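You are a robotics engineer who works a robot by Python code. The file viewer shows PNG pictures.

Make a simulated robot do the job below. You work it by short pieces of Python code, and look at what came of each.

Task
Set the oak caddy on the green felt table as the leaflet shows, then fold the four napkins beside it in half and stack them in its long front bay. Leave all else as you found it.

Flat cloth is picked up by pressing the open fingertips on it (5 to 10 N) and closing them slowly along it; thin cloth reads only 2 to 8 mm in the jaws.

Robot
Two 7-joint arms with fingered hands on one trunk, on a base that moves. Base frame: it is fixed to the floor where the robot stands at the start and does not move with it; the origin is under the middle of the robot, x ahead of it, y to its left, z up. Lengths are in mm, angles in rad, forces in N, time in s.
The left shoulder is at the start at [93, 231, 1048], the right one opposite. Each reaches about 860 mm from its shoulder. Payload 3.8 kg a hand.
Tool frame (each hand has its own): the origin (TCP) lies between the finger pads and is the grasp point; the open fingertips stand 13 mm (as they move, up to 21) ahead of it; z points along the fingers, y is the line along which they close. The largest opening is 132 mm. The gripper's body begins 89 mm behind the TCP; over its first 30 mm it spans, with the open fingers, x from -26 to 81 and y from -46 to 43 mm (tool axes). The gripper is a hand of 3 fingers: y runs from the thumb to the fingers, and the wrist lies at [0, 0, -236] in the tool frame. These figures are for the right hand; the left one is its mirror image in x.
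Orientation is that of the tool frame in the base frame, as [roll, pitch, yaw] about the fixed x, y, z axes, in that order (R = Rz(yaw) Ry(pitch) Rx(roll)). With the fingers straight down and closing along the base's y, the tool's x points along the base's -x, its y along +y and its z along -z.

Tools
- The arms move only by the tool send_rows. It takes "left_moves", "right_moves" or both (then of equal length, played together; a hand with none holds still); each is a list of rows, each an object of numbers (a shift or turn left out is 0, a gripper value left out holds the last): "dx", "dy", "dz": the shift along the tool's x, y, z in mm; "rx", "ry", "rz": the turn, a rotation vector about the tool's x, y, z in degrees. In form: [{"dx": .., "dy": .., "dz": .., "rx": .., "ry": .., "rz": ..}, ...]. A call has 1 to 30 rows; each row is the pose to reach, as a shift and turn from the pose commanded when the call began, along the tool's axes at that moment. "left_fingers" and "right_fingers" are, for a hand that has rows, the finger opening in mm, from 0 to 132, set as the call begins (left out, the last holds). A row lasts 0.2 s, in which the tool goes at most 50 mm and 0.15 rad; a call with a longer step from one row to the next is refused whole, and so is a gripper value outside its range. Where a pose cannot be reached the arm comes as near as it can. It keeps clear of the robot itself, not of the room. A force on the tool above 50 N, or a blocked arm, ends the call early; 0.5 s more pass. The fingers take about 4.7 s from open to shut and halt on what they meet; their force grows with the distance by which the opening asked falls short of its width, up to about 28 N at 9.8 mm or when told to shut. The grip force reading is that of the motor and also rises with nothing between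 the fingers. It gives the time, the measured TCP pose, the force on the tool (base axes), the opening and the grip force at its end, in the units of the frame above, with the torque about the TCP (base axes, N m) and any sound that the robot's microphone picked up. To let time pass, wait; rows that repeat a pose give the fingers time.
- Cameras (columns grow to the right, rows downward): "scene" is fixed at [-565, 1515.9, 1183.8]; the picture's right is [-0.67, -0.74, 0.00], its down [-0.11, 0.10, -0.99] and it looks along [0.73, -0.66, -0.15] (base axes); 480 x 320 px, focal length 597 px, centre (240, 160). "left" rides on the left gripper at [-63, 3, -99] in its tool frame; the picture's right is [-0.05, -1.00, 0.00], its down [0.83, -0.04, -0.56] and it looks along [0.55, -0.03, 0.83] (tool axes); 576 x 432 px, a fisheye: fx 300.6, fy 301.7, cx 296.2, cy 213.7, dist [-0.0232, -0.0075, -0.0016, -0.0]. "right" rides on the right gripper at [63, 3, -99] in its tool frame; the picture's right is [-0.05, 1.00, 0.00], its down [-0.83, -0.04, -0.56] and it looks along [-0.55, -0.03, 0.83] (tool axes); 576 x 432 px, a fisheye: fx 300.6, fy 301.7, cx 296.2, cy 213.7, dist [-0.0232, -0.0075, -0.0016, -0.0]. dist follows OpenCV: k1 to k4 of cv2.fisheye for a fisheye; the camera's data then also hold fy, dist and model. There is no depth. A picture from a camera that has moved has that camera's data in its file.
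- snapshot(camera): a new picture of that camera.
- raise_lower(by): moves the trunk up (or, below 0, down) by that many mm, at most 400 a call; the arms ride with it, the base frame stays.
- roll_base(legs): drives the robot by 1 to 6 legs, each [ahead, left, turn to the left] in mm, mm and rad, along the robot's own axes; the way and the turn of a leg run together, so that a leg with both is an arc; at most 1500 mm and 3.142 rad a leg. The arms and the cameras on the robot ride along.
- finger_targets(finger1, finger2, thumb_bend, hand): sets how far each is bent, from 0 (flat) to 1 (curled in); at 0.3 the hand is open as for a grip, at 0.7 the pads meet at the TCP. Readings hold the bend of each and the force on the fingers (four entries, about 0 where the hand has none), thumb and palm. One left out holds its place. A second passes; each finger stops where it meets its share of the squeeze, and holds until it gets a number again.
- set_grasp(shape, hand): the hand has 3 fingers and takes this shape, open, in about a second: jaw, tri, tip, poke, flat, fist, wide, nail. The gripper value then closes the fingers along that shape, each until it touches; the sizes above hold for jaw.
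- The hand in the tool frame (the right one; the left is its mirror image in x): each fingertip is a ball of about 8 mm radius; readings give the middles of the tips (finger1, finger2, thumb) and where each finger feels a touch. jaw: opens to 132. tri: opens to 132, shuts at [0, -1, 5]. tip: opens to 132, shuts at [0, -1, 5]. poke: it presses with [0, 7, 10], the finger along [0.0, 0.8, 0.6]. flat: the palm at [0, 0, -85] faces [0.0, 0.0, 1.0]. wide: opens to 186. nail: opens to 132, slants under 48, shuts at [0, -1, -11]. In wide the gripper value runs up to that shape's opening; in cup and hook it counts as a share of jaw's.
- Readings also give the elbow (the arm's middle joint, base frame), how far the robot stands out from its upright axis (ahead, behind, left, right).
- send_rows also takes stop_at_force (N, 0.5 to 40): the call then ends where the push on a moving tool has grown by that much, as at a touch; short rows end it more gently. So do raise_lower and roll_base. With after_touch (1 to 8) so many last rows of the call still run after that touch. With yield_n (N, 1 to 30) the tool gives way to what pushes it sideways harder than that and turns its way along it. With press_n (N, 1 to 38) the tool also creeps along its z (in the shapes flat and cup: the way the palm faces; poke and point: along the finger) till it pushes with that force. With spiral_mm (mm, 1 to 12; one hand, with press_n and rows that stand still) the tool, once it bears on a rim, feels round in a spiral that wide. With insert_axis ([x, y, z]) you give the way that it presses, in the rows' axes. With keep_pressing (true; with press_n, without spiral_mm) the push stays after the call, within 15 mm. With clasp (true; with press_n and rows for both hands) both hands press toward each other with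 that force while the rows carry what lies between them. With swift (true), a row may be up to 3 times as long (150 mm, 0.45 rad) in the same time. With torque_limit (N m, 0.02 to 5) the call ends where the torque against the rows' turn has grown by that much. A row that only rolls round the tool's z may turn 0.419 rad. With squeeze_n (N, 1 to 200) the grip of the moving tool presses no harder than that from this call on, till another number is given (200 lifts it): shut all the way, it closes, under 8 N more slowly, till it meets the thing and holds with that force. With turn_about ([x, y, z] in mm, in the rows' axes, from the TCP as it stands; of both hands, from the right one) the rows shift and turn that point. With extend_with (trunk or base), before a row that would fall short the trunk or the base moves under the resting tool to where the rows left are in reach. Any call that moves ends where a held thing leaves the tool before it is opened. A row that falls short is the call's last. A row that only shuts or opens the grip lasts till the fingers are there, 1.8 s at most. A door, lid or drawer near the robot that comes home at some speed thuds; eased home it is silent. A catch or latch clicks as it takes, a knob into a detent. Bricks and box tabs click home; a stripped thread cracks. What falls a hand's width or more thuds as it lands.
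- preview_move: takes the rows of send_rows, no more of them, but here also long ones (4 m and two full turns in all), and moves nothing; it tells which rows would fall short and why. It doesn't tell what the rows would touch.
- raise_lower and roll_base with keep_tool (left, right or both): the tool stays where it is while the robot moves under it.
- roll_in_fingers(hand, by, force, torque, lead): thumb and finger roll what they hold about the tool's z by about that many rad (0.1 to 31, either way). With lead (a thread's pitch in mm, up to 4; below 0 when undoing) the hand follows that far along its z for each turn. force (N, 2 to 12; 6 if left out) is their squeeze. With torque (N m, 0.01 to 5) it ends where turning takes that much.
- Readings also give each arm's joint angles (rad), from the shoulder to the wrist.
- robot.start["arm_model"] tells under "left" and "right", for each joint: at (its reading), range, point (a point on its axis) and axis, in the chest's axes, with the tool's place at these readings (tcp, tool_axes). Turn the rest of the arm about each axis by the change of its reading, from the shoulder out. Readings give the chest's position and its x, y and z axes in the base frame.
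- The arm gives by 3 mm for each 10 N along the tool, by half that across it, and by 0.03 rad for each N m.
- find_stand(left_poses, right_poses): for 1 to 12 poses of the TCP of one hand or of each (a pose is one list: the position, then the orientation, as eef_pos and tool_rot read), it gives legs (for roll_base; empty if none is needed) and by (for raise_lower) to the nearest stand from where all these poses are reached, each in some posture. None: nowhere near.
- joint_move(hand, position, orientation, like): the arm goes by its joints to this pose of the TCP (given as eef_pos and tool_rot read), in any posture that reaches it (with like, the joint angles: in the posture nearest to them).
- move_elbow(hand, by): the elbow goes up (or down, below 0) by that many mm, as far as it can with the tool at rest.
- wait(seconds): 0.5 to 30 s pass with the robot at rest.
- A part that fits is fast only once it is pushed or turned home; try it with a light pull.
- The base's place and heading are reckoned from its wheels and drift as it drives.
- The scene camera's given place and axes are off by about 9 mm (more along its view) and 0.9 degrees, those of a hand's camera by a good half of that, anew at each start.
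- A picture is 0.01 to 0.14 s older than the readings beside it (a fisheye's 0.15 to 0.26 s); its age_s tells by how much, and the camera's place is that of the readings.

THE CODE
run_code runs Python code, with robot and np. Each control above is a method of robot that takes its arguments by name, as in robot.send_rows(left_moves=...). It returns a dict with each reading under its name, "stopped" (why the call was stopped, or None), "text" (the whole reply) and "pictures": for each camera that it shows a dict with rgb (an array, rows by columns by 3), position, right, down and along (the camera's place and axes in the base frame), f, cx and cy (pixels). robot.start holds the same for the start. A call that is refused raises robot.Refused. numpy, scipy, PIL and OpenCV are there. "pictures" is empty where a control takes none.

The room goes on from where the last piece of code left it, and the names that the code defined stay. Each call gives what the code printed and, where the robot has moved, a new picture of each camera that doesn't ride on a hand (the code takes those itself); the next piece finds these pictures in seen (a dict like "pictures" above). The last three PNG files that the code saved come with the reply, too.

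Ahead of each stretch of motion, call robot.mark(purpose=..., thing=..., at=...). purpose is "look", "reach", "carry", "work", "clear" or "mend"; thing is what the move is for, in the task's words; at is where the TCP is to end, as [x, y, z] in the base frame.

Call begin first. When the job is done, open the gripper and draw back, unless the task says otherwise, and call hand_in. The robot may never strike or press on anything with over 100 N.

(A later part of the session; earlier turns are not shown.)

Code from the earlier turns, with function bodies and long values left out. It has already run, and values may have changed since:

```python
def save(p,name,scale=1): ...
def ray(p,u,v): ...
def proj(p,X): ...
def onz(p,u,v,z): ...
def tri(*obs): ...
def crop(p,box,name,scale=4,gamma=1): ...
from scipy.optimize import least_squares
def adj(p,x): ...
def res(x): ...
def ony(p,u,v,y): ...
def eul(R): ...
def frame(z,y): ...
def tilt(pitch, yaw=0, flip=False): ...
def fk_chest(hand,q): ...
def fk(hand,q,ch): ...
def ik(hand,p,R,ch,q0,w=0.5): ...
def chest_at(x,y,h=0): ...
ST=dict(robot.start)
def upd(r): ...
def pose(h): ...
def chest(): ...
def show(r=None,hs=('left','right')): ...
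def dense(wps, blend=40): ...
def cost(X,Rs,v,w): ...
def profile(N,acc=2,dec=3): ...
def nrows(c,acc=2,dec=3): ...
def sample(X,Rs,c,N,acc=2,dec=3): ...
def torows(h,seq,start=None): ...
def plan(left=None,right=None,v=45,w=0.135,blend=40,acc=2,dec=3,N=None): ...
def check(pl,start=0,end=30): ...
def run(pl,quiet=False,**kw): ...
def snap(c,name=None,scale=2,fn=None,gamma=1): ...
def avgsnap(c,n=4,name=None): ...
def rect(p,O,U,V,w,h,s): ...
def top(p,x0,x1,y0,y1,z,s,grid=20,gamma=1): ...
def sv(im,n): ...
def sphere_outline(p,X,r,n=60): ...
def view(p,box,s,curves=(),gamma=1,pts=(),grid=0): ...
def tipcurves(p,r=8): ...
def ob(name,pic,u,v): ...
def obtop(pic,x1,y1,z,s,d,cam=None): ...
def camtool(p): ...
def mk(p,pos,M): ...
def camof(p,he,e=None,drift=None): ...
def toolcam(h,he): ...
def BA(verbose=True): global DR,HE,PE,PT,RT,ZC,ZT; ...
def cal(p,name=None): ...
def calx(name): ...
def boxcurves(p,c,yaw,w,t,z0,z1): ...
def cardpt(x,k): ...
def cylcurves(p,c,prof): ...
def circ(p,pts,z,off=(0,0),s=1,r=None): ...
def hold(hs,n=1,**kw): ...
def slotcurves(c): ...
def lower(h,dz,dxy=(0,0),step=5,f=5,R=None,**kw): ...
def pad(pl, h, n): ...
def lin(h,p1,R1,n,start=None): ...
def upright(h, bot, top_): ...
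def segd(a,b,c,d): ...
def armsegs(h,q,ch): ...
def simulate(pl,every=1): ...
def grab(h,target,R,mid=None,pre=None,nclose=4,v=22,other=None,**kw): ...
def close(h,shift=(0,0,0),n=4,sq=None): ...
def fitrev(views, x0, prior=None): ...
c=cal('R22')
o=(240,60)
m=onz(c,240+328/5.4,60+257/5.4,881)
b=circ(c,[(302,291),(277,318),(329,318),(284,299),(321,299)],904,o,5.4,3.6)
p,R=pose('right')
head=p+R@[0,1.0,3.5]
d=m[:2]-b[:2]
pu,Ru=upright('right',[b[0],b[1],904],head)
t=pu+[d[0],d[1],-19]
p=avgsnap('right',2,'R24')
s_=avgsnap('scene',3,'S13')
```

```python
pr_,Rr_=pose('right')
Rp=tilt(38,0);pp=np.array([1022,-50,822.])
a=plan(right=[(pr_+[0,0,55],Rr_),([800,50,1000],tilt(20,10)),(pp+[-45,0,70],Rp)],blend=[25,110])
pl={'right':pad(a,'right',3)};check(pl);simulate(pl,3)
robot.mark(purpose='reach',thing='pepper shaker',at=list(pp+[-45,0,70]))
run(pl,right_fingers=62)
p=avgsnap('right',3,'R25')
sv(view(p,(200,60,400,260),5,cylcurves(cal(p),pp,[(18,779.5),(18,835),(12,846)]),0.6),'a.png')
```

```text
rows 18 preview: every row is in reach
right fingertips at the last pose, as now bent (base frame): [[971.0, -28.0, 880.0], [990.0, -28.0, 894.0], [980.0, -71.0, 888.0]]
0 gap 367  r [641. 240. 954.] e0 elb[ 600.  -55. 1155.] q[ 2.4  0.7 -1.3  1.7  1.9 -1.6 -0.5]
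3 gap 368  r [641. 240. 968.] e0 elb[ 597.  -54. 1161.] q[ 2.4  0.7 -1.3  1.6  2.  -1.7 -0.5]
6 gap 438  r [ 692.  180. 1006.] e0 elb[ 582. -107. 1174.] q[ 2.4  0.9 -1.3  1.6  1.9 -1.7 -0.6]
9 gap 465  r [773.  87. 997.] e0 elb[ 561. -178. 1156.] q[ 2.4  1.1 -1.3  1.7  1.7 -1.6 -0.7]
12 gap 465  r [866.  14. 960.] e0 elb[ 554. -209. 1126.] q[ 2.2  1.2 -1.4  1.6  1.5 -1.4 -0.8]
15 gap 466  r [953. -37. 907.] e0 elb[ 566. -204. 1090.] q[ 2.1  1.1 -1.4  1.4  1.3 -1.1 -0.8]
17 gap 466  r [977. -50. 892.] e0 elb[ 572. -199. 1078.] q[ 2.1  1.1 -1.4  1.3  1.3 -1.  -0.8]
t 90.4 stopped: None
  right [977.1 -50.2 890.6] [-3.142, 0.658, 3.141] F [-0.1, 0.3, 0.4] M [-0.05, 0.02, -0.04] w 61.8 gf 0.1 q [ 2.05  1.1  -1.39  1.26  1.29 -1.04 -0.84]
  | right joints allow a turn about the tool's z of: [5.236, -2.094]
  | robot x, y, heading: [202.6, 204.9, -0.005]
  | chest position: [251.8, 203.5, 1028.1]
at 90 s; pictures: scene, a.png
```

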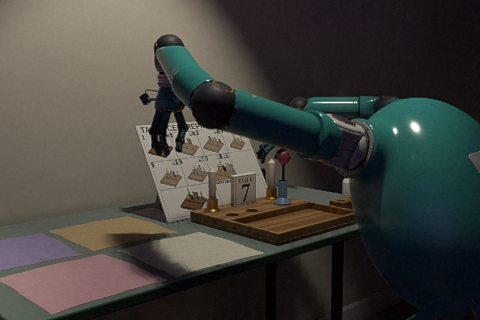

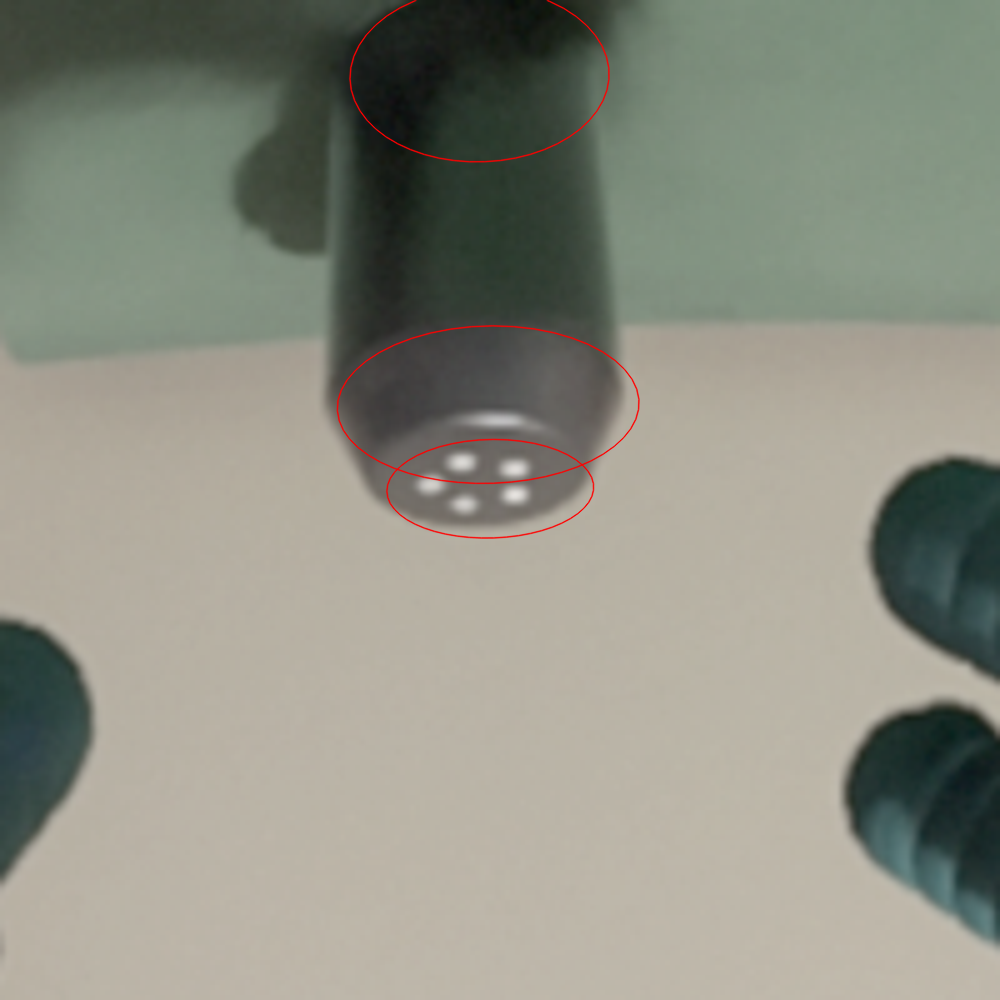

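```python
c=cal('R25');o=(200,60)
dots=np.mean([(461,462),(514,468),(515,495),(464,504),(430,484)],0)
d14=np.mean([(462,908),(494,911),(496,924),(465,929),(444,918)],0)
print(tri((c,200+dots[0]/5,60+dots[1]/5),(cal('R14'),150+d14[0]/3.5,20+d14[1]/3.5),(cal('R13'),150+453/3.5,20+733/3.5),(calx('R1'),472/2,707/2)))
for z in (843,845,847):print(z,onz(c,200+dots[0]/5,60+dots[1]/5,z))
for z in (832,834,836): print(z,circ(c,[(480,322),(325,400),(623,392),(375,345),(580,340)],z,o,5))
sv(view(c,(250,40,340,100),10,cylcurves(c,[1022,-51.7],[(17.5,779.5)]),0.35),'a.png')
t=np.array([1022,-51.7,822])-4.5*Rp[:,2]
check(plan(right=[(t,Rp)]))
```

```text
(array([1035.36,  -51.47,  837.02]), [0.6, 2.1, 1.8, 2.6])
843 [1025.21  -51.61  843.  ]
845 [1021.58  -51.48  845.  ]
847 [1017.95  -51.36  847.  ]
832 [1025.69  -51.55   18.31    0.37]
834 [1022.46  -51.44   17.93    0.37]
836 [1019.22  -51.33   17.56    0.36]
rows 4 preview: every row is in reach
right fingertips at the last pose, as now bent (base frame): [[1013.0, -12.0, 815.0], [1032.0, -12.0, 830.0], [1022.0, -91.0, 823.0]]
at 90 s; pictures: scene, a.png
```

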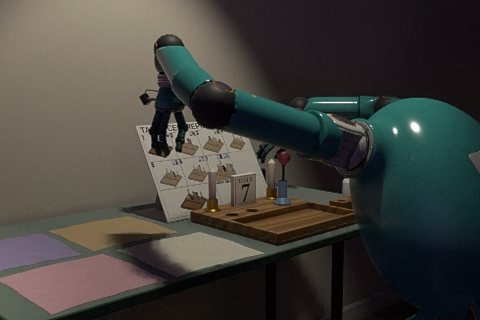

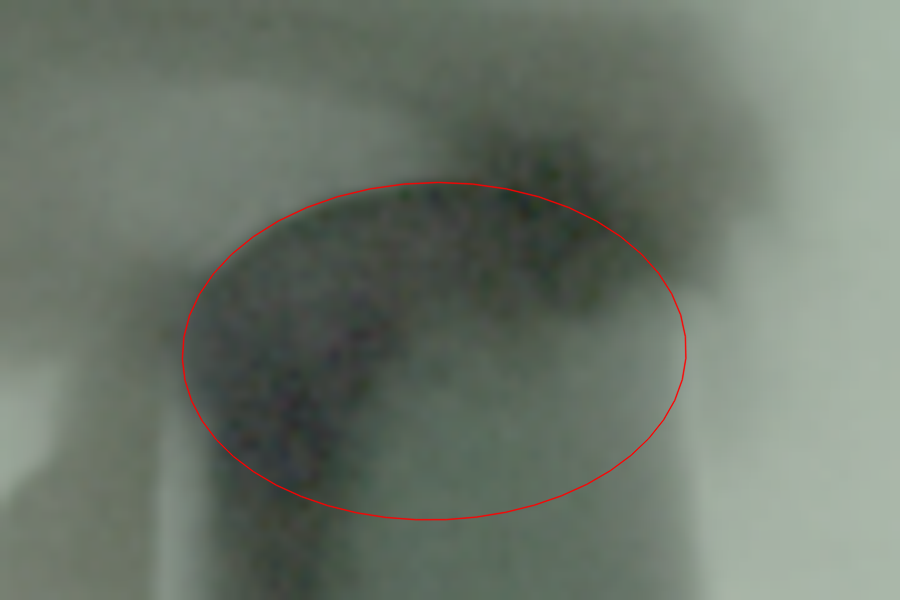

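```python
t=np.array([1022.7,-51.6,821])-4.5*Rp[:,2]-0.3*Rp[:,1]
robot.mark(purpose='reach',thing='pepper shaker',at=list(t))
run(plan(right=[(t+[-8,0,22],Rp),(t,Rp)],v=24,blend=15),right_fingers=50)
p=avgsnap('right',3,'R26')
sv(view(p,(170,40,430,310),3.5,cylcurves(cal(p),[1022.7,-51.6],[(18,779.5),(18,834),(12.5,844.5)]),0.6),'a.png')
```

```text
t 91.8 stopped: None
  right [1020.3  -50.9  824.9] [3.142, 0.669, -3.142] F [-0.3, 0.2, 0.2] M [-0.02, -0.02, -0.01] w 49.9 gf 0.0 q [ 1.97  0.94 -1.41  0.97  1.31 -0.89 -0.95]
  | right joints allow a turn about the tool's z of: [4.014, -1.92]
  | robot x, y, heading: [202.6, 204.8, -0.005]
  | chest position: [251.9, 203.5, 1028.6]
at 92 s; pictures: scene, a.png
```

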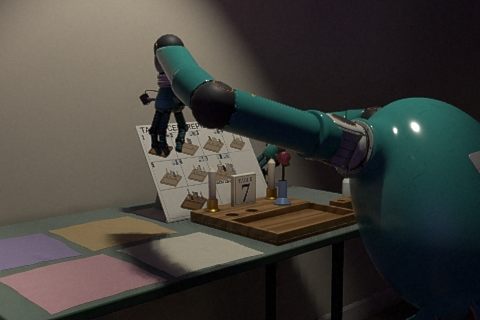

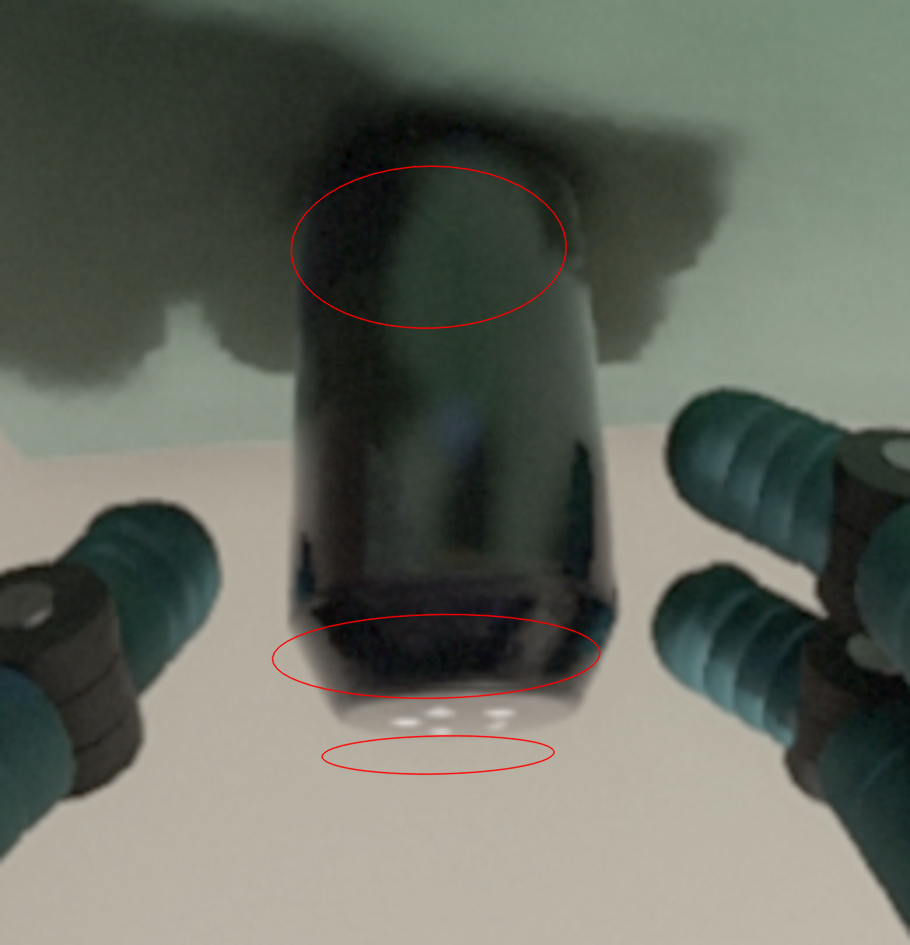

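```python
c=cal('R26');o=(170,40)
for z in (828,829.5,831): print(z,circ(c,[(452,571),(289,615),(618,610),(350,581),(555,578)],z,o,3.5))
for z in (838.5,840,841.5): print(z,onz(c,170+456/3.5,40+720/3.5,z))
print(tri((c,170+456/3.5,40+720/3.5),(cal('R25'),200+dots[0]/5,60+dots[1]/5)))
# distance from the apparent width
a=ray(c,170+289/3.5,40+615/3.5)[1];b_=ray(c,170+618/3.5,40+610/3.5)[1];half=np.arccos(a@b_)/2
m_=(a+b_)/np.linalg.norm(a+b_)
for r_ in (17.5,18,18.5): print(r_,c['position']+m_*r_/np.sin(half))
```

```text
828 [1028.95  -49.84   19.45    0.37]
829.5 [1023.87  -49.71   18.62    0.35]
831 [1018.79  -49.58   17.78    0.33]
838.5 [1032.88  -49.77  838.5 ]
840 [1025.38  -49.59  840.  ]
841.5 [1017.87  -49.41  841.5 ]
(array([1033.54,  -50.84,  838.39]), [1.1, 1.1])
17.5 [1017.79  -49.39  829.88]
18 [1020.85  -49.47  828.93]
18.5 [1023.92  -49.54  827.99]
at 92 s; pictures: none, as the robot has not moved
```

```python
close('right',(-1.2,1.0,-4),n=5,sq=8)
p=avgsnap('right',3,'R27')
sv(view(p,(170,40,430,310),3,gamma=0.6),'a.png')
pr_,Rr_=pose('right')
Rp2=tilt(38,15)
pl=plan(right=[(pr_+[-10,0,70],Rr_),([830,80,1045],tilt(38,8)),([655,345,1050],Rp2),([638,366,960],Rp2),([638,366,880],Rp2)],blend=[35,90,70,30]);check(pl);simulate(pl,2)
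```

```text
t 93.3 stopped: None
  right [1019.4  -50.1  821.2] [-3.141, 0.67, -3.141] F [-0.4, 0.0, 0.1] M [0.01, -0.05, 0.0] w 29.9 gf 8.6 q [ 1.97  0.94 -1.42  0.98  1.3  -0.89 -0.94]
  | right joints allow a turn about the tool's z of: [4.014, -2.094]
  | robot x, y, heading: [202.6, 204.9, -0.005]
  | chest position: [251.8, 203.5, 1028.6]
  tips [[12.4, 25.0, 5.5], [-12.0, 20.9, 5.4], [0.3, -24.5, 4.6]] [2.3, 1.3, 0.0, 0.1, 3.9, 0.0]
rows 21 preview: every row is in reach
right fingertips at the last pose, as now bent (base frame): [[626.0, 387.0, 871.0], [645.0, 389.0, 885.0], [647.0, 343.0, 879.0]]
0 gap 467  r [1017.  -50.  836.] e0 elb[ 594. -163. 1043.] q[ 2.   1.  -1.4  1.   1.3 -0.9 -0.9]
2 gap 466  r [995. -40. 902.] e0 elb[ 583. -179. 1078.] q[ 2.1  1.  -1.4  1.2  1.3 -1.  -0.9]
4 gap 466  r [938.   2. 953.] e0 elb[ 565. -199. 1108.] q[ 2.2  1.1 -1.4  1.4  1.3 -1.2 -0.7]
6 gap 465  r [ 880.   44. 1002.] e0 elb[ 554. -203. 1136.] q[ 2.3  1.2 -1.3  1.6  1.4 -1.3 -0.6]
8 gap 465  r [ 823.   99. 1037.] e0 elb[ 554. -187. 1160.] q[ 2.4  1.1 -1.3  1.8  1.4 -1.4 -0.5]
10 gap 464  r [ 772.  168. 1047.] e0 elb[ 566. -145. 1179.] q[ 2.5  1.  -1.3  1.9  1.4 -1.5 -0.3]
12 gap 392  r [ 724.  241. 1048.] e0 elb[ 576.  -86. 1196.] q[ 2.5  0.8 -1.3  1.9  1.4 -1.5 -0.2]
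14 gap 317  r [ 676.  314. 1046.] e0 elb[ 574.  -18. 1209.] q[ 2.6  0.6 -1.3  1.8  1.5 -1.6 -0. ]
16 gap 265  r [643. 359. 988.] e0 elb[ 578.   33. 1190.] q[ 2.6  0.5 -1.3  1.8  1.4 -1.5  0.1]
18 gap 234  r [638. 366. 913.] e0 elb[ 591.   50. 1154.] q[ 2.5  0.4 -1.4  1.9  1.2 -1.5  0.3]
20 gap 228  r [638. 366. 880.] e0 elb[ 596.   55. 1136.] q[ 2.4  0.4 -1.5  1.9  1.2 -1.5  0.3]
at 93 s; pictures: scene, a.png
```

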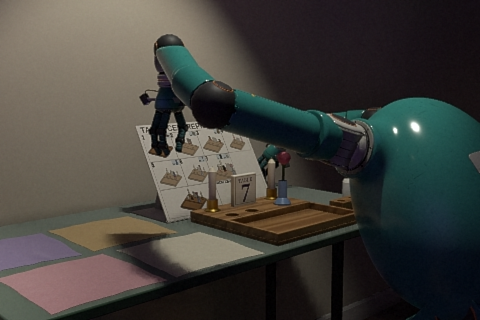

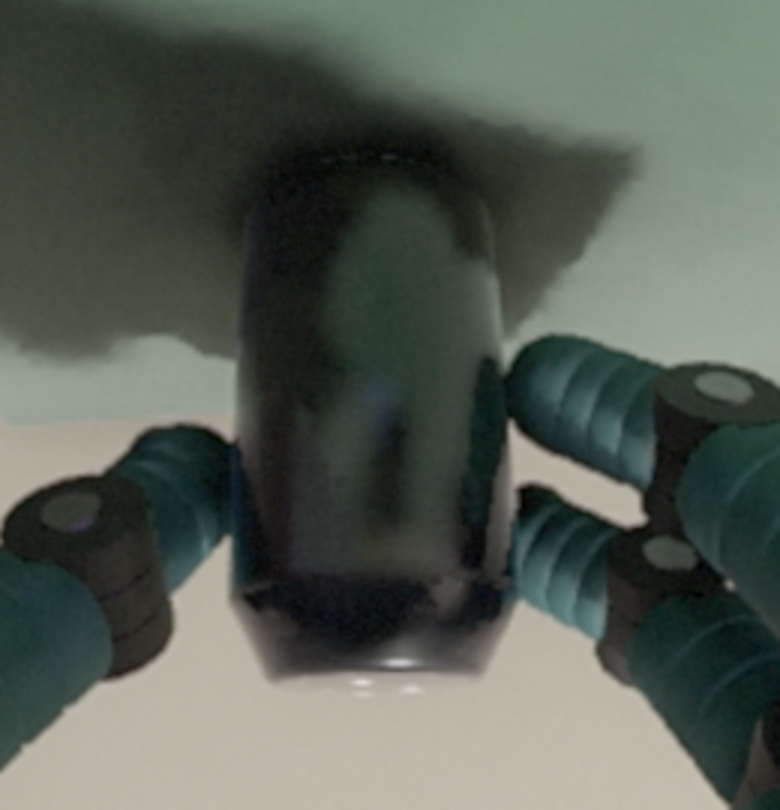

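```python
pl={'right':pad(pl,'right',1)}
robot.mark(purpose='carry',thing='pepper shaker to the PEPPER hole',at=[638,366,880])
run(pl,right_fingers=0,squeeze_n=10);print(ST['right_fingertips'],ST['right_finger forces'])
p=avgsnap('right',3,'R28');s_=avgsnap('scene',4,'S14');q=avgsnap('left',3,'L24')
sv(np.hstack([view(p,(200,0,400,300),3.6,cylcurves(cal(p),[641,366],[(19,812.3)]),0.5),view(s_,(228,165,278,225),18,gamma=0.6)[:1080,:700]]),'a.png')
sv(view(q,(450,130,576,260),7,gamma=0.6),'b.png')
```

```text
t 98.1 stopped: None
  right [637.8 365.8 881.7] [3.135, 0.662, -2.887] F [-0.2, 0.2, -0.5] M [-0.04, 0.0, -0.02] w 28.6 gf 10.4 q [ 2.43  0.36 -1.49  1.9   1.17 -1.48  0.3 ]
  | right joints allow a turn about the tool's z of: [2.967, -3.316]
  | robot x, y, heading: [202.6, 204.9, -0.005]
  | chest position: [251.8, 203.3, 1029.6]
[[12.4, 25.0, 5.5], [-12.0, 20.9, 5.4], [0.7, -23.0, 3.4]] [5.6, 3.2, 0.1, 0.0, 9.1, 0.0]
at 98 s; pictures: scene, a.png, b.png
```

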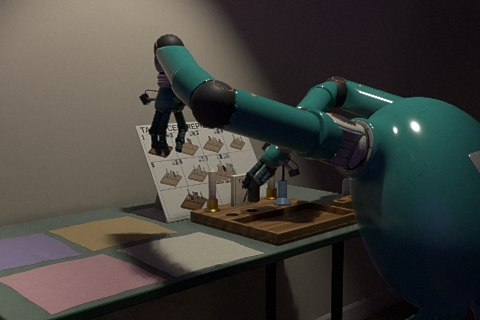

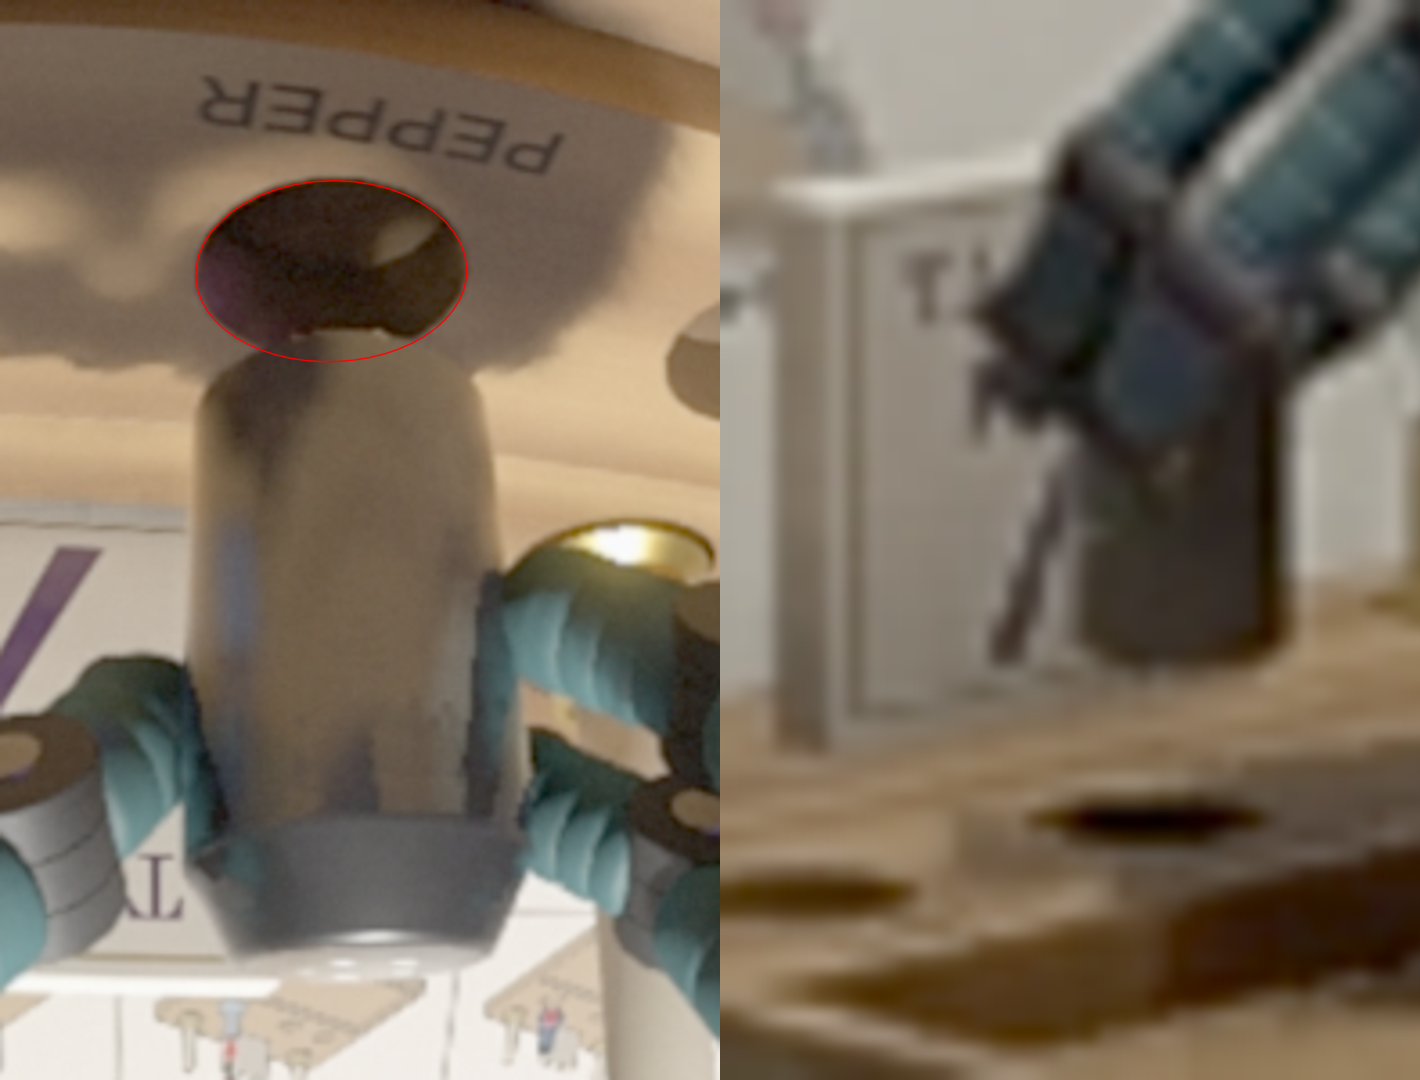

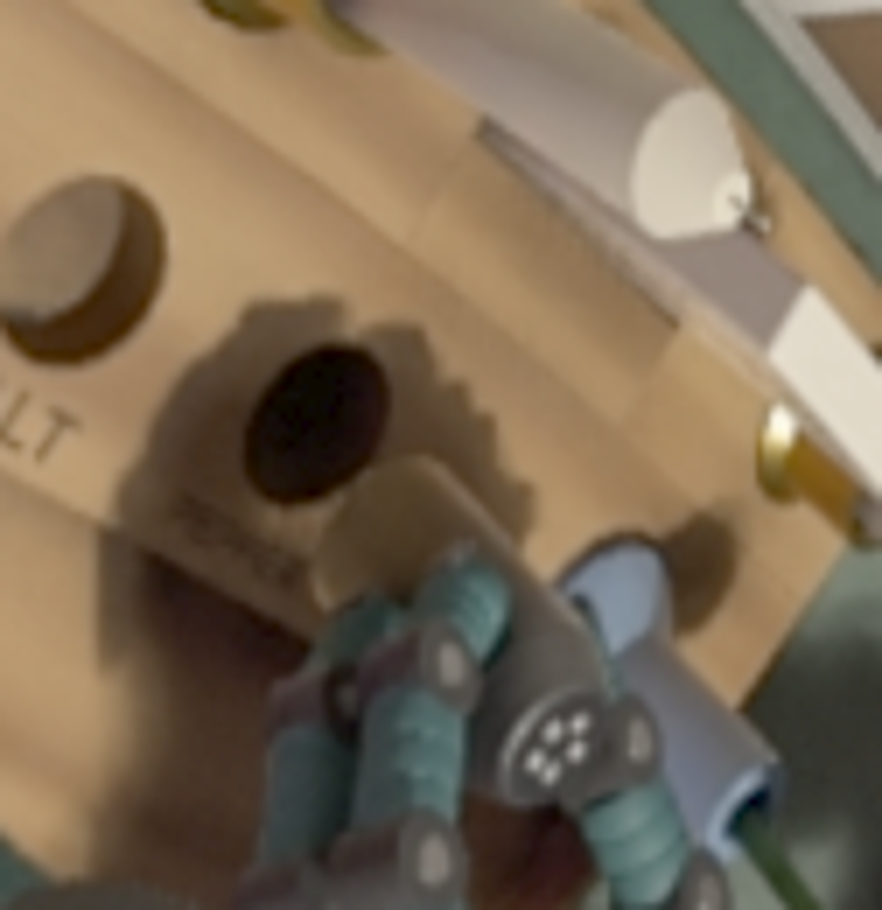

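```python
c=cal('R28');o=(200,0)
V=[(c,o,3.6,[(18,0,[(345,327),(197,415),(487,412),(235,362),(440,352)]),(18,54.5,[(370,813),(184,865),(530,850),(260,825),(470,818)])])]
foot,ax=fitrev(V,[634,366,838,0,0])
for z in (837,840): foot,ax=fitrev(V,[634,366,838,0,0],lambda x,a:[(x[2]-z)/0.2])
for z in (810,812.3):print('hole',z,circ(c,[(332,180),(196,272),(467,270),(235,207),(430,207),(225,327),(440,323)],z,o,3.6))
# left camera: hole and foot
cl=cal('L24');o2=(450,130)
print('L hole',circ(cl,[(335,343),(390,395),(290,503),(245,455),(280,375),(355,470)],812.3,o2,7))
for z in (837,840):print('L foot',z,circ(cl,[(415,455),(370,470),(325,520),(312,570),(445,462)],z,o2,7,18),'top',onz(cl,450+556/7,130+745/7,z+65))
```

```text
foot [637.77 366.14 840.75] lean deg [-0.36  0.54] maxres 0.44
foot [641.59 366.98 837.72] lean deg [3.   1.57] maxres 3.84
foot [638.23 366.23 840.03] lean deg [0.65 0.82] maxres 0.7
hole 810 [643.06 366.57  19.33   0.16]
hole 812.3 [640.73 366.04  18.92   0.16]
L hole [639.51 372.04  18.21   0.65]
L foot 837 [632.59 362.86  15.     0.97] top [631.16 362.9  902.  ]
L foot 840 [633.03 366.11  15.     0.85] top [631.87 367.42 905.  ]
at 98 s; pictures: none, as the robot has not moved
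```

```python
def reltri(H,items):
    # items: (cam, pixel of hole centre, pixel of foot centre)
    def f(X): return np.concatenate([((proj(c,X)-proj(c,H))-(np.array(pf)-np.array(ph)))*w for c,ph,pf,w in items])
    s=least_squares(f,np.array(H)+[0,0,20]);print('rel',s.x-H,'res',s.fun);return s.x
H=np.array([640.7,366.0,812.3]);cs=calx('S0')
X=reltri(H,[(c,proj(c,H),proj(c,[637.8,366.1,840.75]),1),(cs,(228+426/18,165+819/18),(228+463/18,165+643/18),3),(cl,proj(cl,[639.5,372,812.3]),proj(cl,[633,366.1,840]),1)])
print(tri((c,200+372/3.6,968/3.6),(cl,450+556/7,130+745/7)))
```

```text
rel [-6.37 -0.83 30.71] res [-0.29 -0.65 -0.9  -1.54 -0.78 -0.25]
(array([632.21, 367.12, 906.15]), [1.2, 1.2])
at 98 s; pictures: none, as the robot has not moved
```

```python
pu,Ru=upright('right',X,X+[-1.2,0.8,64])
t=pu+[6.2,0.5,-27]
robot.mark(purpose='carry',thing='pepper shaker into the PEPPER hole',at=list(t-[0,0,24]))
run(plan(right=[(t+[0,0,8],Ru),(t,Ru)],v=14,blend=5))
p=avgsnap('right',3,'R29');s_=avgsnap('scene',4,'S15');q=avgsnap('left',3,'L25')
sv(np.hstack([view(p,(240,50,360,170),6,gamma=0.5),view(s_,(236,190,268,222),22.5,gamma=0.6)]),'a.png')
sv(view(q,(470,160,540,230),10,gamma=0.5),'b.png')
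```

```text
t 99.6 stopped: None
  right [644.8 365.4 855.3] [3.114, 0.649, -2.901] F [-0.4, 0.0, -0.4] M [-0.02, -0.02, -0.01] w 28.6 gf 10.1 q [ 2.38  0.36 -1.52  1.89  1.11 -1.44  0.31]
  | right joints allow a turn about the tool's z of: [3.142, -3.491]
  | robot x, y, heading: [202.6, 204.9, -0.005]
  | chest position: [251.8, 203.3, 1029.6]
at 100 s; pictures: scene, a.png, b.png
```

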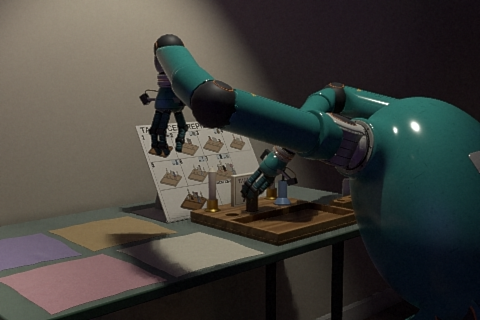

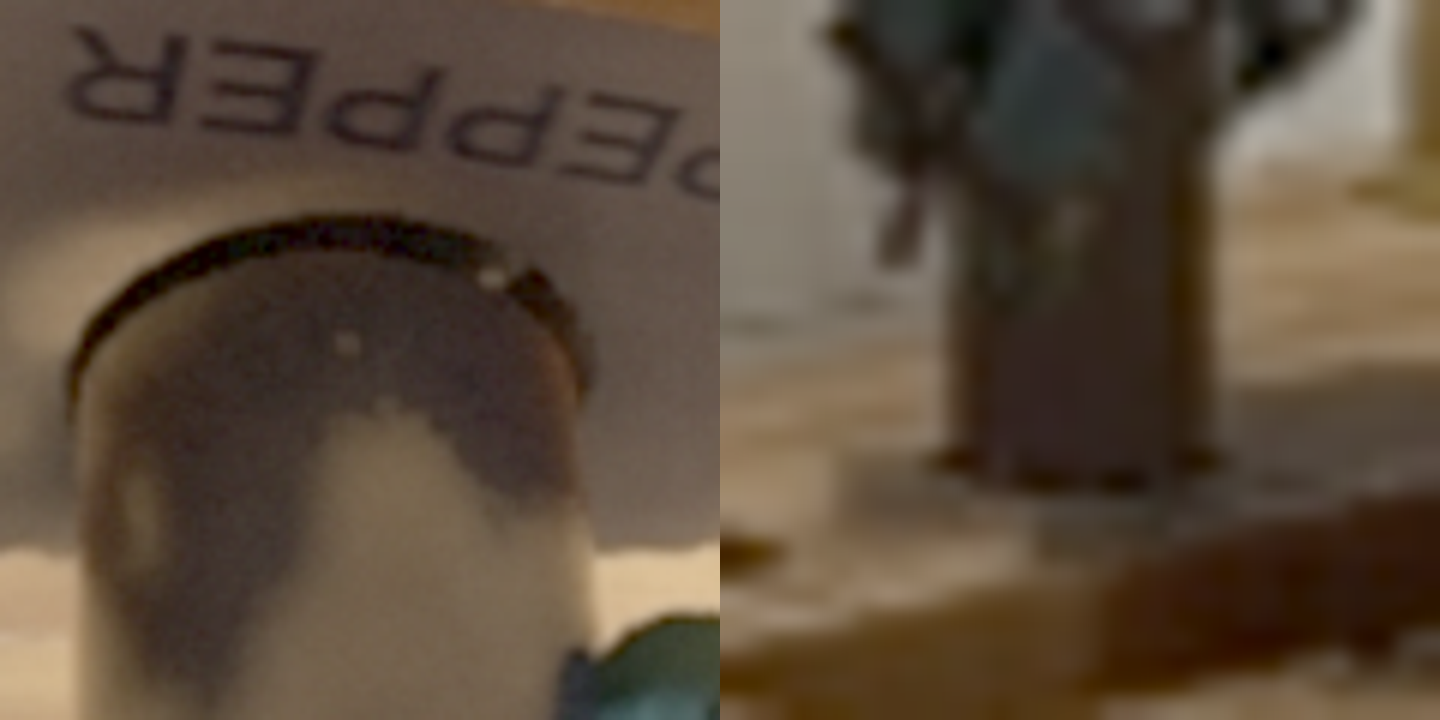

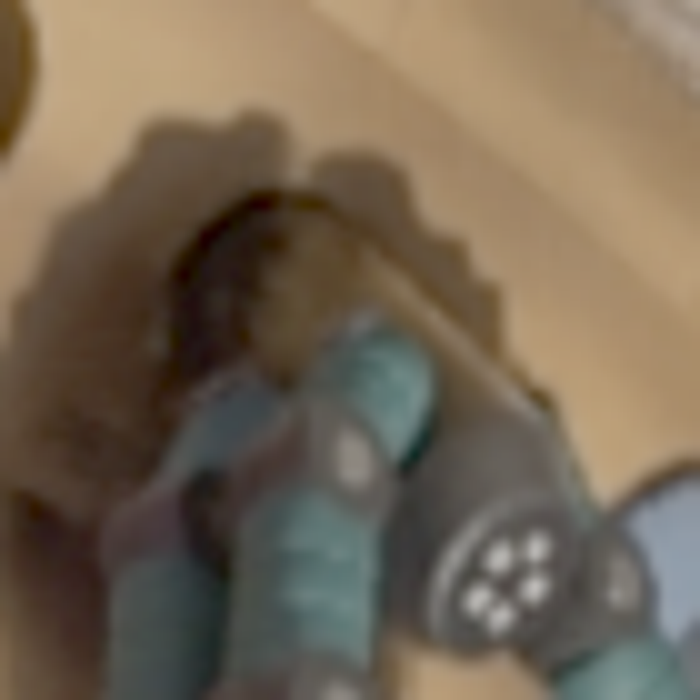

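```python
r=lower('right',29,(0.6,0.2),f=3.5)
p=avgsnap('right',2,'R30');s_=avgsnap('scene',3,'S16')
sv(np.hstack([view(p,(200,60,400,300),3,gamma=0.5),view(s_,(228,180,268,220),18,gamma=0.6)]),'a.png')
```

```text
t 101.3 stopped: stopped in row 6 (right hand): the force on the tool changed by as much as was asked; the commanded pose now lies on the row's line, as far along as the tool got
  right [645.6 366.  834.6] [3.114, 0.651, -2.899] F [-0.3, 0.3, 0.5] M [-0.02, -0.05, -0.03] w 28.8 gf 9.6 q [ 2.36  0.34 -1.57  1.89  1.08 -1.42  0.34]
  | right joints allow a turn about the tool's z of: [3.142, -3.491]
  | robot x, y, heading: [202.6, 204.9, -0.005]
  | chest position: [251.6, 203.3, 1028.0]
  | stopped in row 6 (right hand): the force on the tool changed by as much as was asked; the commanded pose now lies on the row's line, as far along as the tool got
at 101 s; pictures: scene, a.png
```

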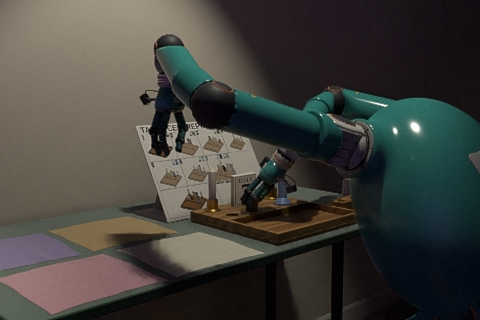

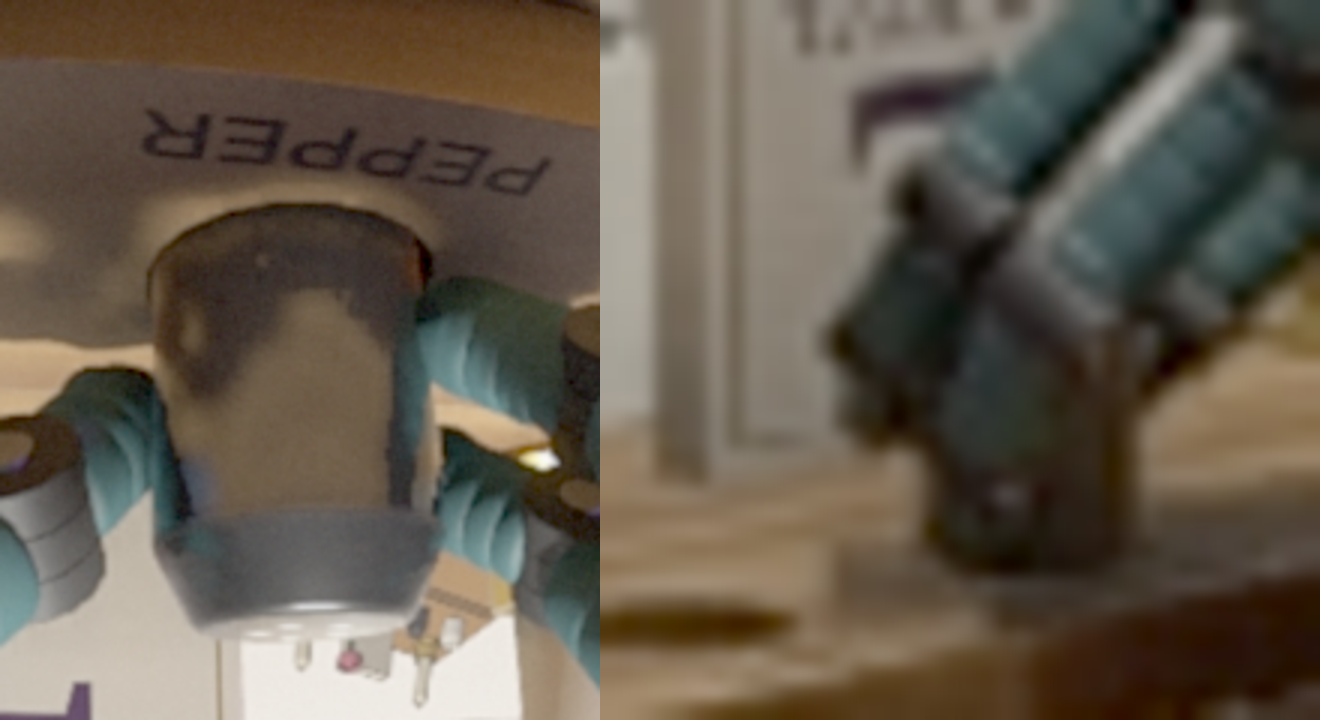

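```python
pr_,Rr_=pose('right')
Rsa=tilt(0,15);sa=np.array([649,-87,823.])
a=plan(right=[(pr_+[-8,0,70],Rr_),([640,345,1030],tilt(22,15)),([645,110,1030],tilt(8,15)),(sa+[0,15,130],Rsa),(sa+[0,0,70],Rsa)],blend=[30,60,90,30])
pl={'right':[(pr_+[0,0,1],Rr_)]*3+a['right']};check(pl);print(np.array([p for p,R in pl['right']]).round())
robot.mark(purpose='reach',thing='salt shaker',at=list(sa+[0,0,70]))
run(pl,right_fingers=60)
p=avgsnap('right',3,'R31')
sv(view(p,(200,50,400,250),5,cylcurves(cal(p),sa,[(17.4,779.5),(17.4,834),(12,845)]),0.8),'a.png')
```

```text
rows 21 preview: every row is in reach
right fingertips at the last pose, as now bent (base frame): [[633.0, -68.0, 889.0], [656.0, -64.0, 889.0], [656.0, -109.0, 890.0]]
[[ 646.  366.  836.]
 [ 646.  366.  836.]
 [ 646.  366.  836.]
 [ 644.  366.  849.]
 [ 641.  366.  877.]
 [ 638.  363.  920.]
 [ 639.  356.  963.]
 [ 640.  343. 1003.]
 [ 641.  309. 1027.]
 [ 642.  266. 1030.]
 [ 643.  223. 1030.]
 [ 644.  180. 1030.]
 [ 644.  137. 1026.]
 [ 645.   95. 1017.]
 [ 646.   54. 1005.]
 [ 647.   14.  989.]
 [ 648.  -26.  972.]
 [ 649.  -64.  952.]
 [ 649.  -79.  924.]
 [ 649.  -84.  903.]
 [ 649.  -87.  893.]]
t 105.9 stopped: None
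  right [649.3 -87.2 893.6] [-3.14, -0.007, -2.876] F [-0.3, 0.3, -0.1] M [-0.04, -0.04, 0.01] w 58.7 gf 0.1 q [ 1.96  1.61 -1.15  2.06  1.84 -1.64 -0.9 ]
  | right joints allow a turn about the tool's z of: [3.84, -2.094]
  | robot x, y, heading: [202.5, 204.8, -0.005]
  | chest position: [251.8, 203.3, 1027.7]
at 106 s; pictures: scene, a.png
```

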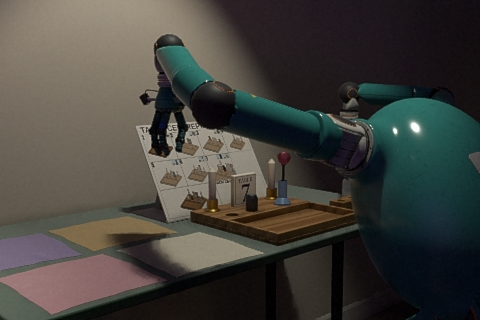

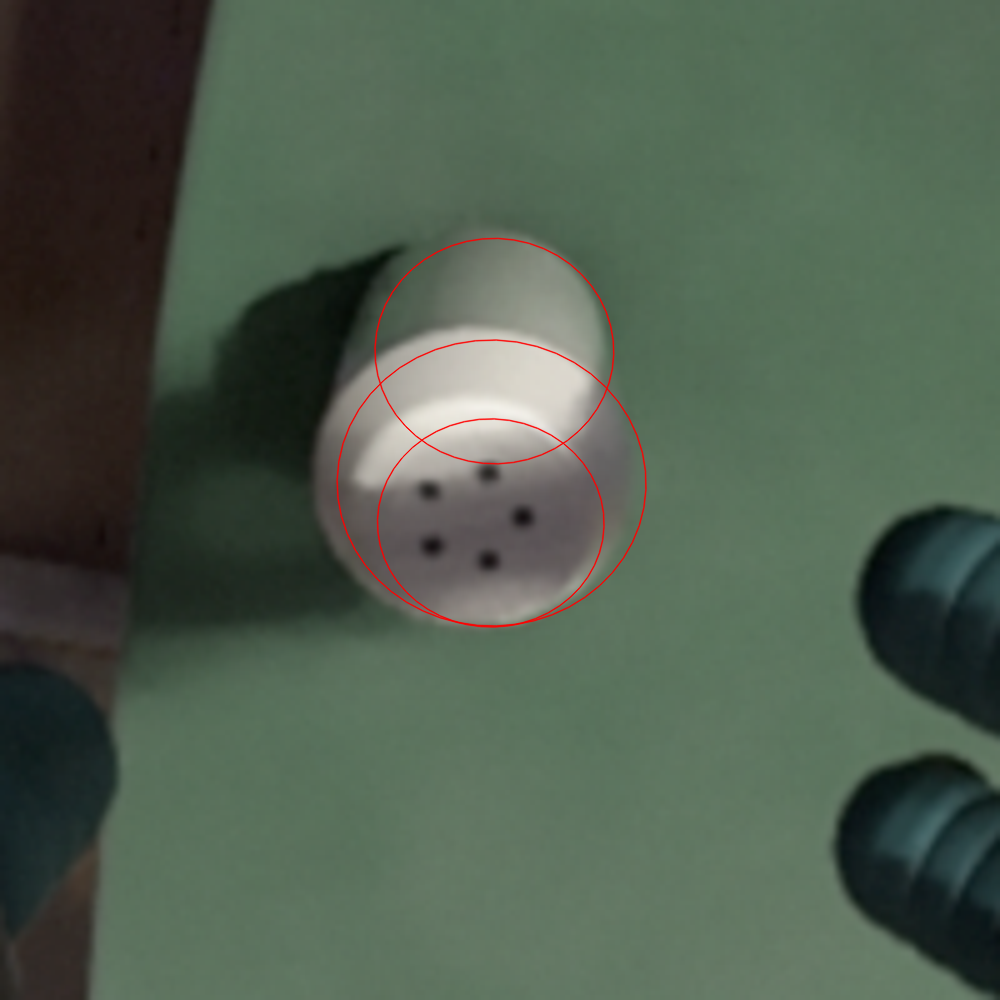

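```python
c=cal('R31');o=(200,50)
s1=circ(c,[(478,326),(313,470),(633,470),(370,362),(585,365),(360,580)],835,o,5);s0=circ(c,[(487,230),(410,258),(570,262),(605,330)],779.5,o,5,17.5)
print(s1,s0,onz(c,200+472/5,50+517/5,846))
ce=(s1[:2]+s0[:2])/2
t=np.array([ce[0],ce[1],826.])-0.6*Rsa[:,1]
robot.mark(purpose='reach',thing='salt shaker',at=list(t))
run(plan(right=[(t+[0,0,35],Rsa),(t,Rsa)],v=24,blend=12),right_fingers=48)
p=avgsnap('right',2,'R32')
close('right',n=5,sq=12)
q=avgsnap('right',2,'R33')
sv(np.hstack([view(x,(170,60,430,300),2.7,cylcurves(cal(x),ce,[(17.4,779.5),(17.6,835)]),0.7) for x in (p,q)]),'a.png')
```

```text
[648.18 -89.16  17.96   0.23] [648.29 -88.22  15.     0.16] [648.08 -89.15 846.  ]
t 107.4 stopped: None
  right [649.4 -89.  826.4] [-3.141, 0.003, -2.878] F [-0.3, 0.1, 0.2] M [-0.02, -0.05, 0.01] w 48.0 gf 0.1 q [ 1.86  1.62 -1.25  2.12  1.72 -1.47 -0.89]
  | right joints allow a turn about the tool's z of: [3.84, -2.094]
  | robot x, y, heading: [202.6, 204.9, -0.005]
  | chest position: [251.8, 203.4, 1027.7]
t 109.6 stopped: None
  right [649.4 -89.3 826.4] [-3.141, 0.003, -2.878] F [-0.2, 0.3, 0.2] M [-0.05, -0.04, 0.01] w 28.6 gf 11.8 q [ 1.86  1.62 -1.25  2.12  1.72 -1.47 -0.89]
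  | right joints allow a turn about the tool's z of: [3.84, -2.094]
  | robot x, y, heading: [202.6, 204.9, -0.005]
  | chest position: [251.8, 203.4, 1027.7]
  tips [[12.4, 23.8, 6.1], [-12.0, 23.7, 5.5], [0.1, -21.3, 4.6]] [5.0, 5.5, 0.0, 0.0, 10.8, 0.0]
at 110 s; pictures: scene, a.png
```

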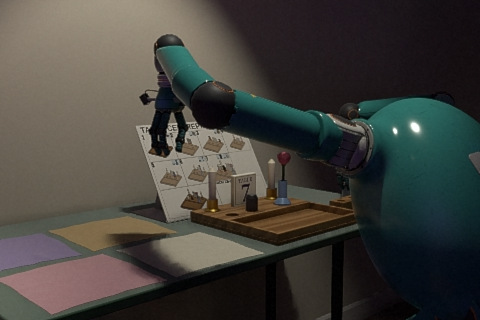

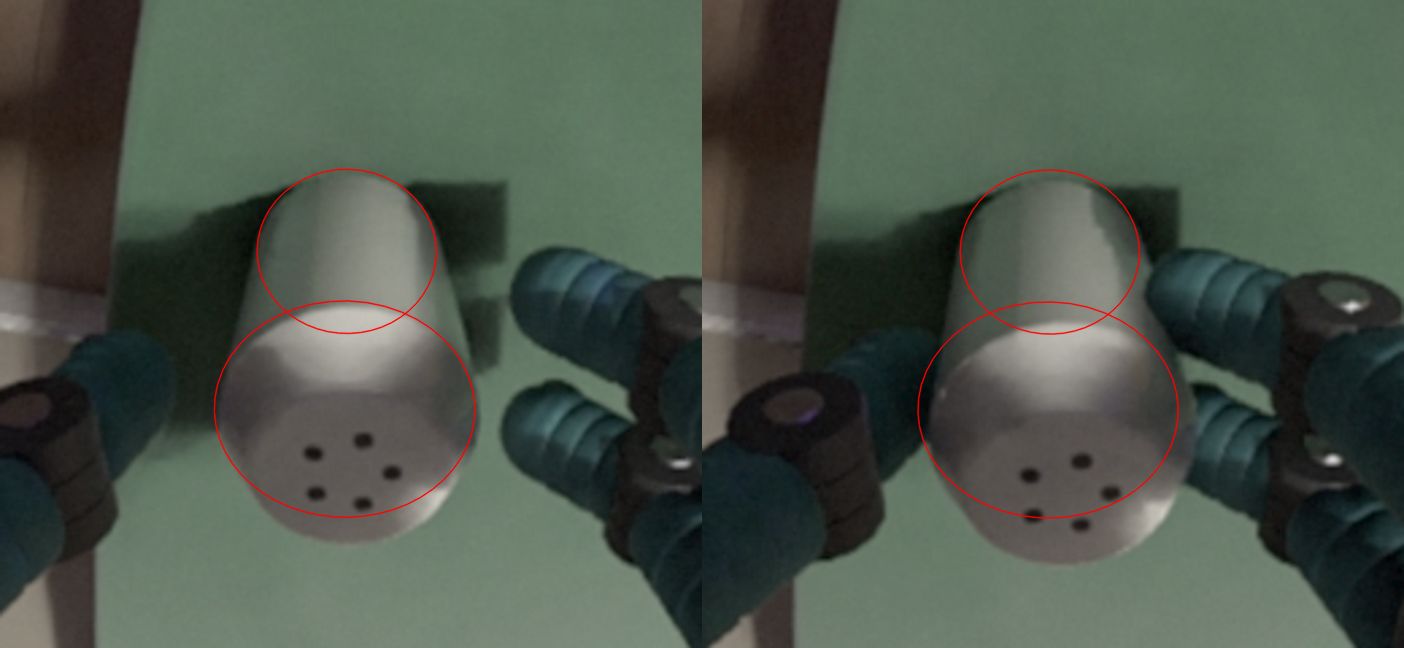

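```python
pr_,Rr_=pose('right')
Rs2=tilt(0,30)
pl=plan(right=[(pr_+[0,0,85],Rr_),([555,160,915],tilt(0,20)),([555,340,915],tilt(0,27)),([641,440,905],Rs2),([641,440,877],Rs2)],blend=[40,90,70,18]);check(pl);simulate(pl,2)
robot.mark(purpose='carry',thing='salt shaker to the SALT hole',at=[641,440,877])
run(pl)
p=avgsnap('right',3,'R34');s_=avgsnap('scene',4,'S17');q=avgsnap('left',3,'L26')
sv(np.hstack([view(p,(220,60,380,280),4.9,cylcurves(cal(p),[641,441],[(19,812.3)]),0.7)[:1078],view(s_,(213,172,253,232),18,gamma=0.6)[:1078]]),'a.png')
sv(view(q,(430,120,556,230),7,gamma=0.7),'b.png')
```

```text
rows 18 preview: every row is in reach
right fingertips at the last pose, as now bent (base frame): [[621.0, 454.0, 872.0], [641.0, 467.0, 872.0], [653.0, 422.0, 873.0]]
0 gap 467  r [649. -89. 841.] e0 elb[ 449. -312. 1091.] q[ 1.9  1.6 -1.2  2.1  1.8 -1.5 -0.9]
2 gap 467  r [644. -74. 906.] e0 elb[ 455. -304. 1108.] q[ 2.   1.6 -1.2  2.1  1.9 -1.7 -0.9]
4 gap 466  r [614.   5. 913.] e0 elb[ 502. -270. 1112.] q[ 2.1  1.4 -1.2  2.2  1.9 -1.7 -0.6]
6 gap 436  r [583.  85. 914.] e0 elb[ 554. -211. 1119.] q[ 2.2  1.2 -1.2  2.2  1.9 -1.6 -0.3]
8 gap 357  r [562. 168. 915.] e0 elb[ 593. -128. 1128.] q[ 2.3  0.9 -1.2  2.1  1.9 -1.6 -0.2]
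10 gap 291  r [555. 254. 915.] e0 elb[ 608.  -40. 1133.] q[ 2.3  0.6 -1.2  1.9  1.9 -1.6 -0.1]
12 gap 253  r [567. 338. 914.] e0 elb[ 600.   41. 1130.] q[ 2.4  0.4 -1.3  1.6  1.9 -1.6 -0.3]
14 gap 251  r [614. 408. 908.] e0 elb[ 578.  113. 1119.] q[ 2.4  0.2 -1.3  1.2  1.8 -1.6 -0.5]
16 gap 221  r [641. 440. 888.] e0 elb[ 558.  154. 1102.] q[ 2.4  0.  -1.3  0.9  1.8 -1.6 -0.7]
17 gap 221  r [641. 440. 877.] e0 elb[ 560.  153. 1096.] q[ 2.4  0.  -1.3  0.9  1.8 -1.6 -0.7]
t 113.7 stopped: None
  right [642.  440.7 877.6] [3.14, -0.002, -2.622] F [-0.4, 0.4, -0.7] M [-0.05, -0.08, 0.01] w 28.6 gf 11.5 q [ 2.41  0.   -1.33  0.87  1.77 -1.61 -0.71]
  | right joints allow a turn about the tool's z of: [3.84, -2.269]
  | robot x, y, heading: [202.6, 204.8, -0.005]
  | chest position: [251.8, 203.3, 1027.8]
at 114 s; pictures: scene, a.png, b.png
```

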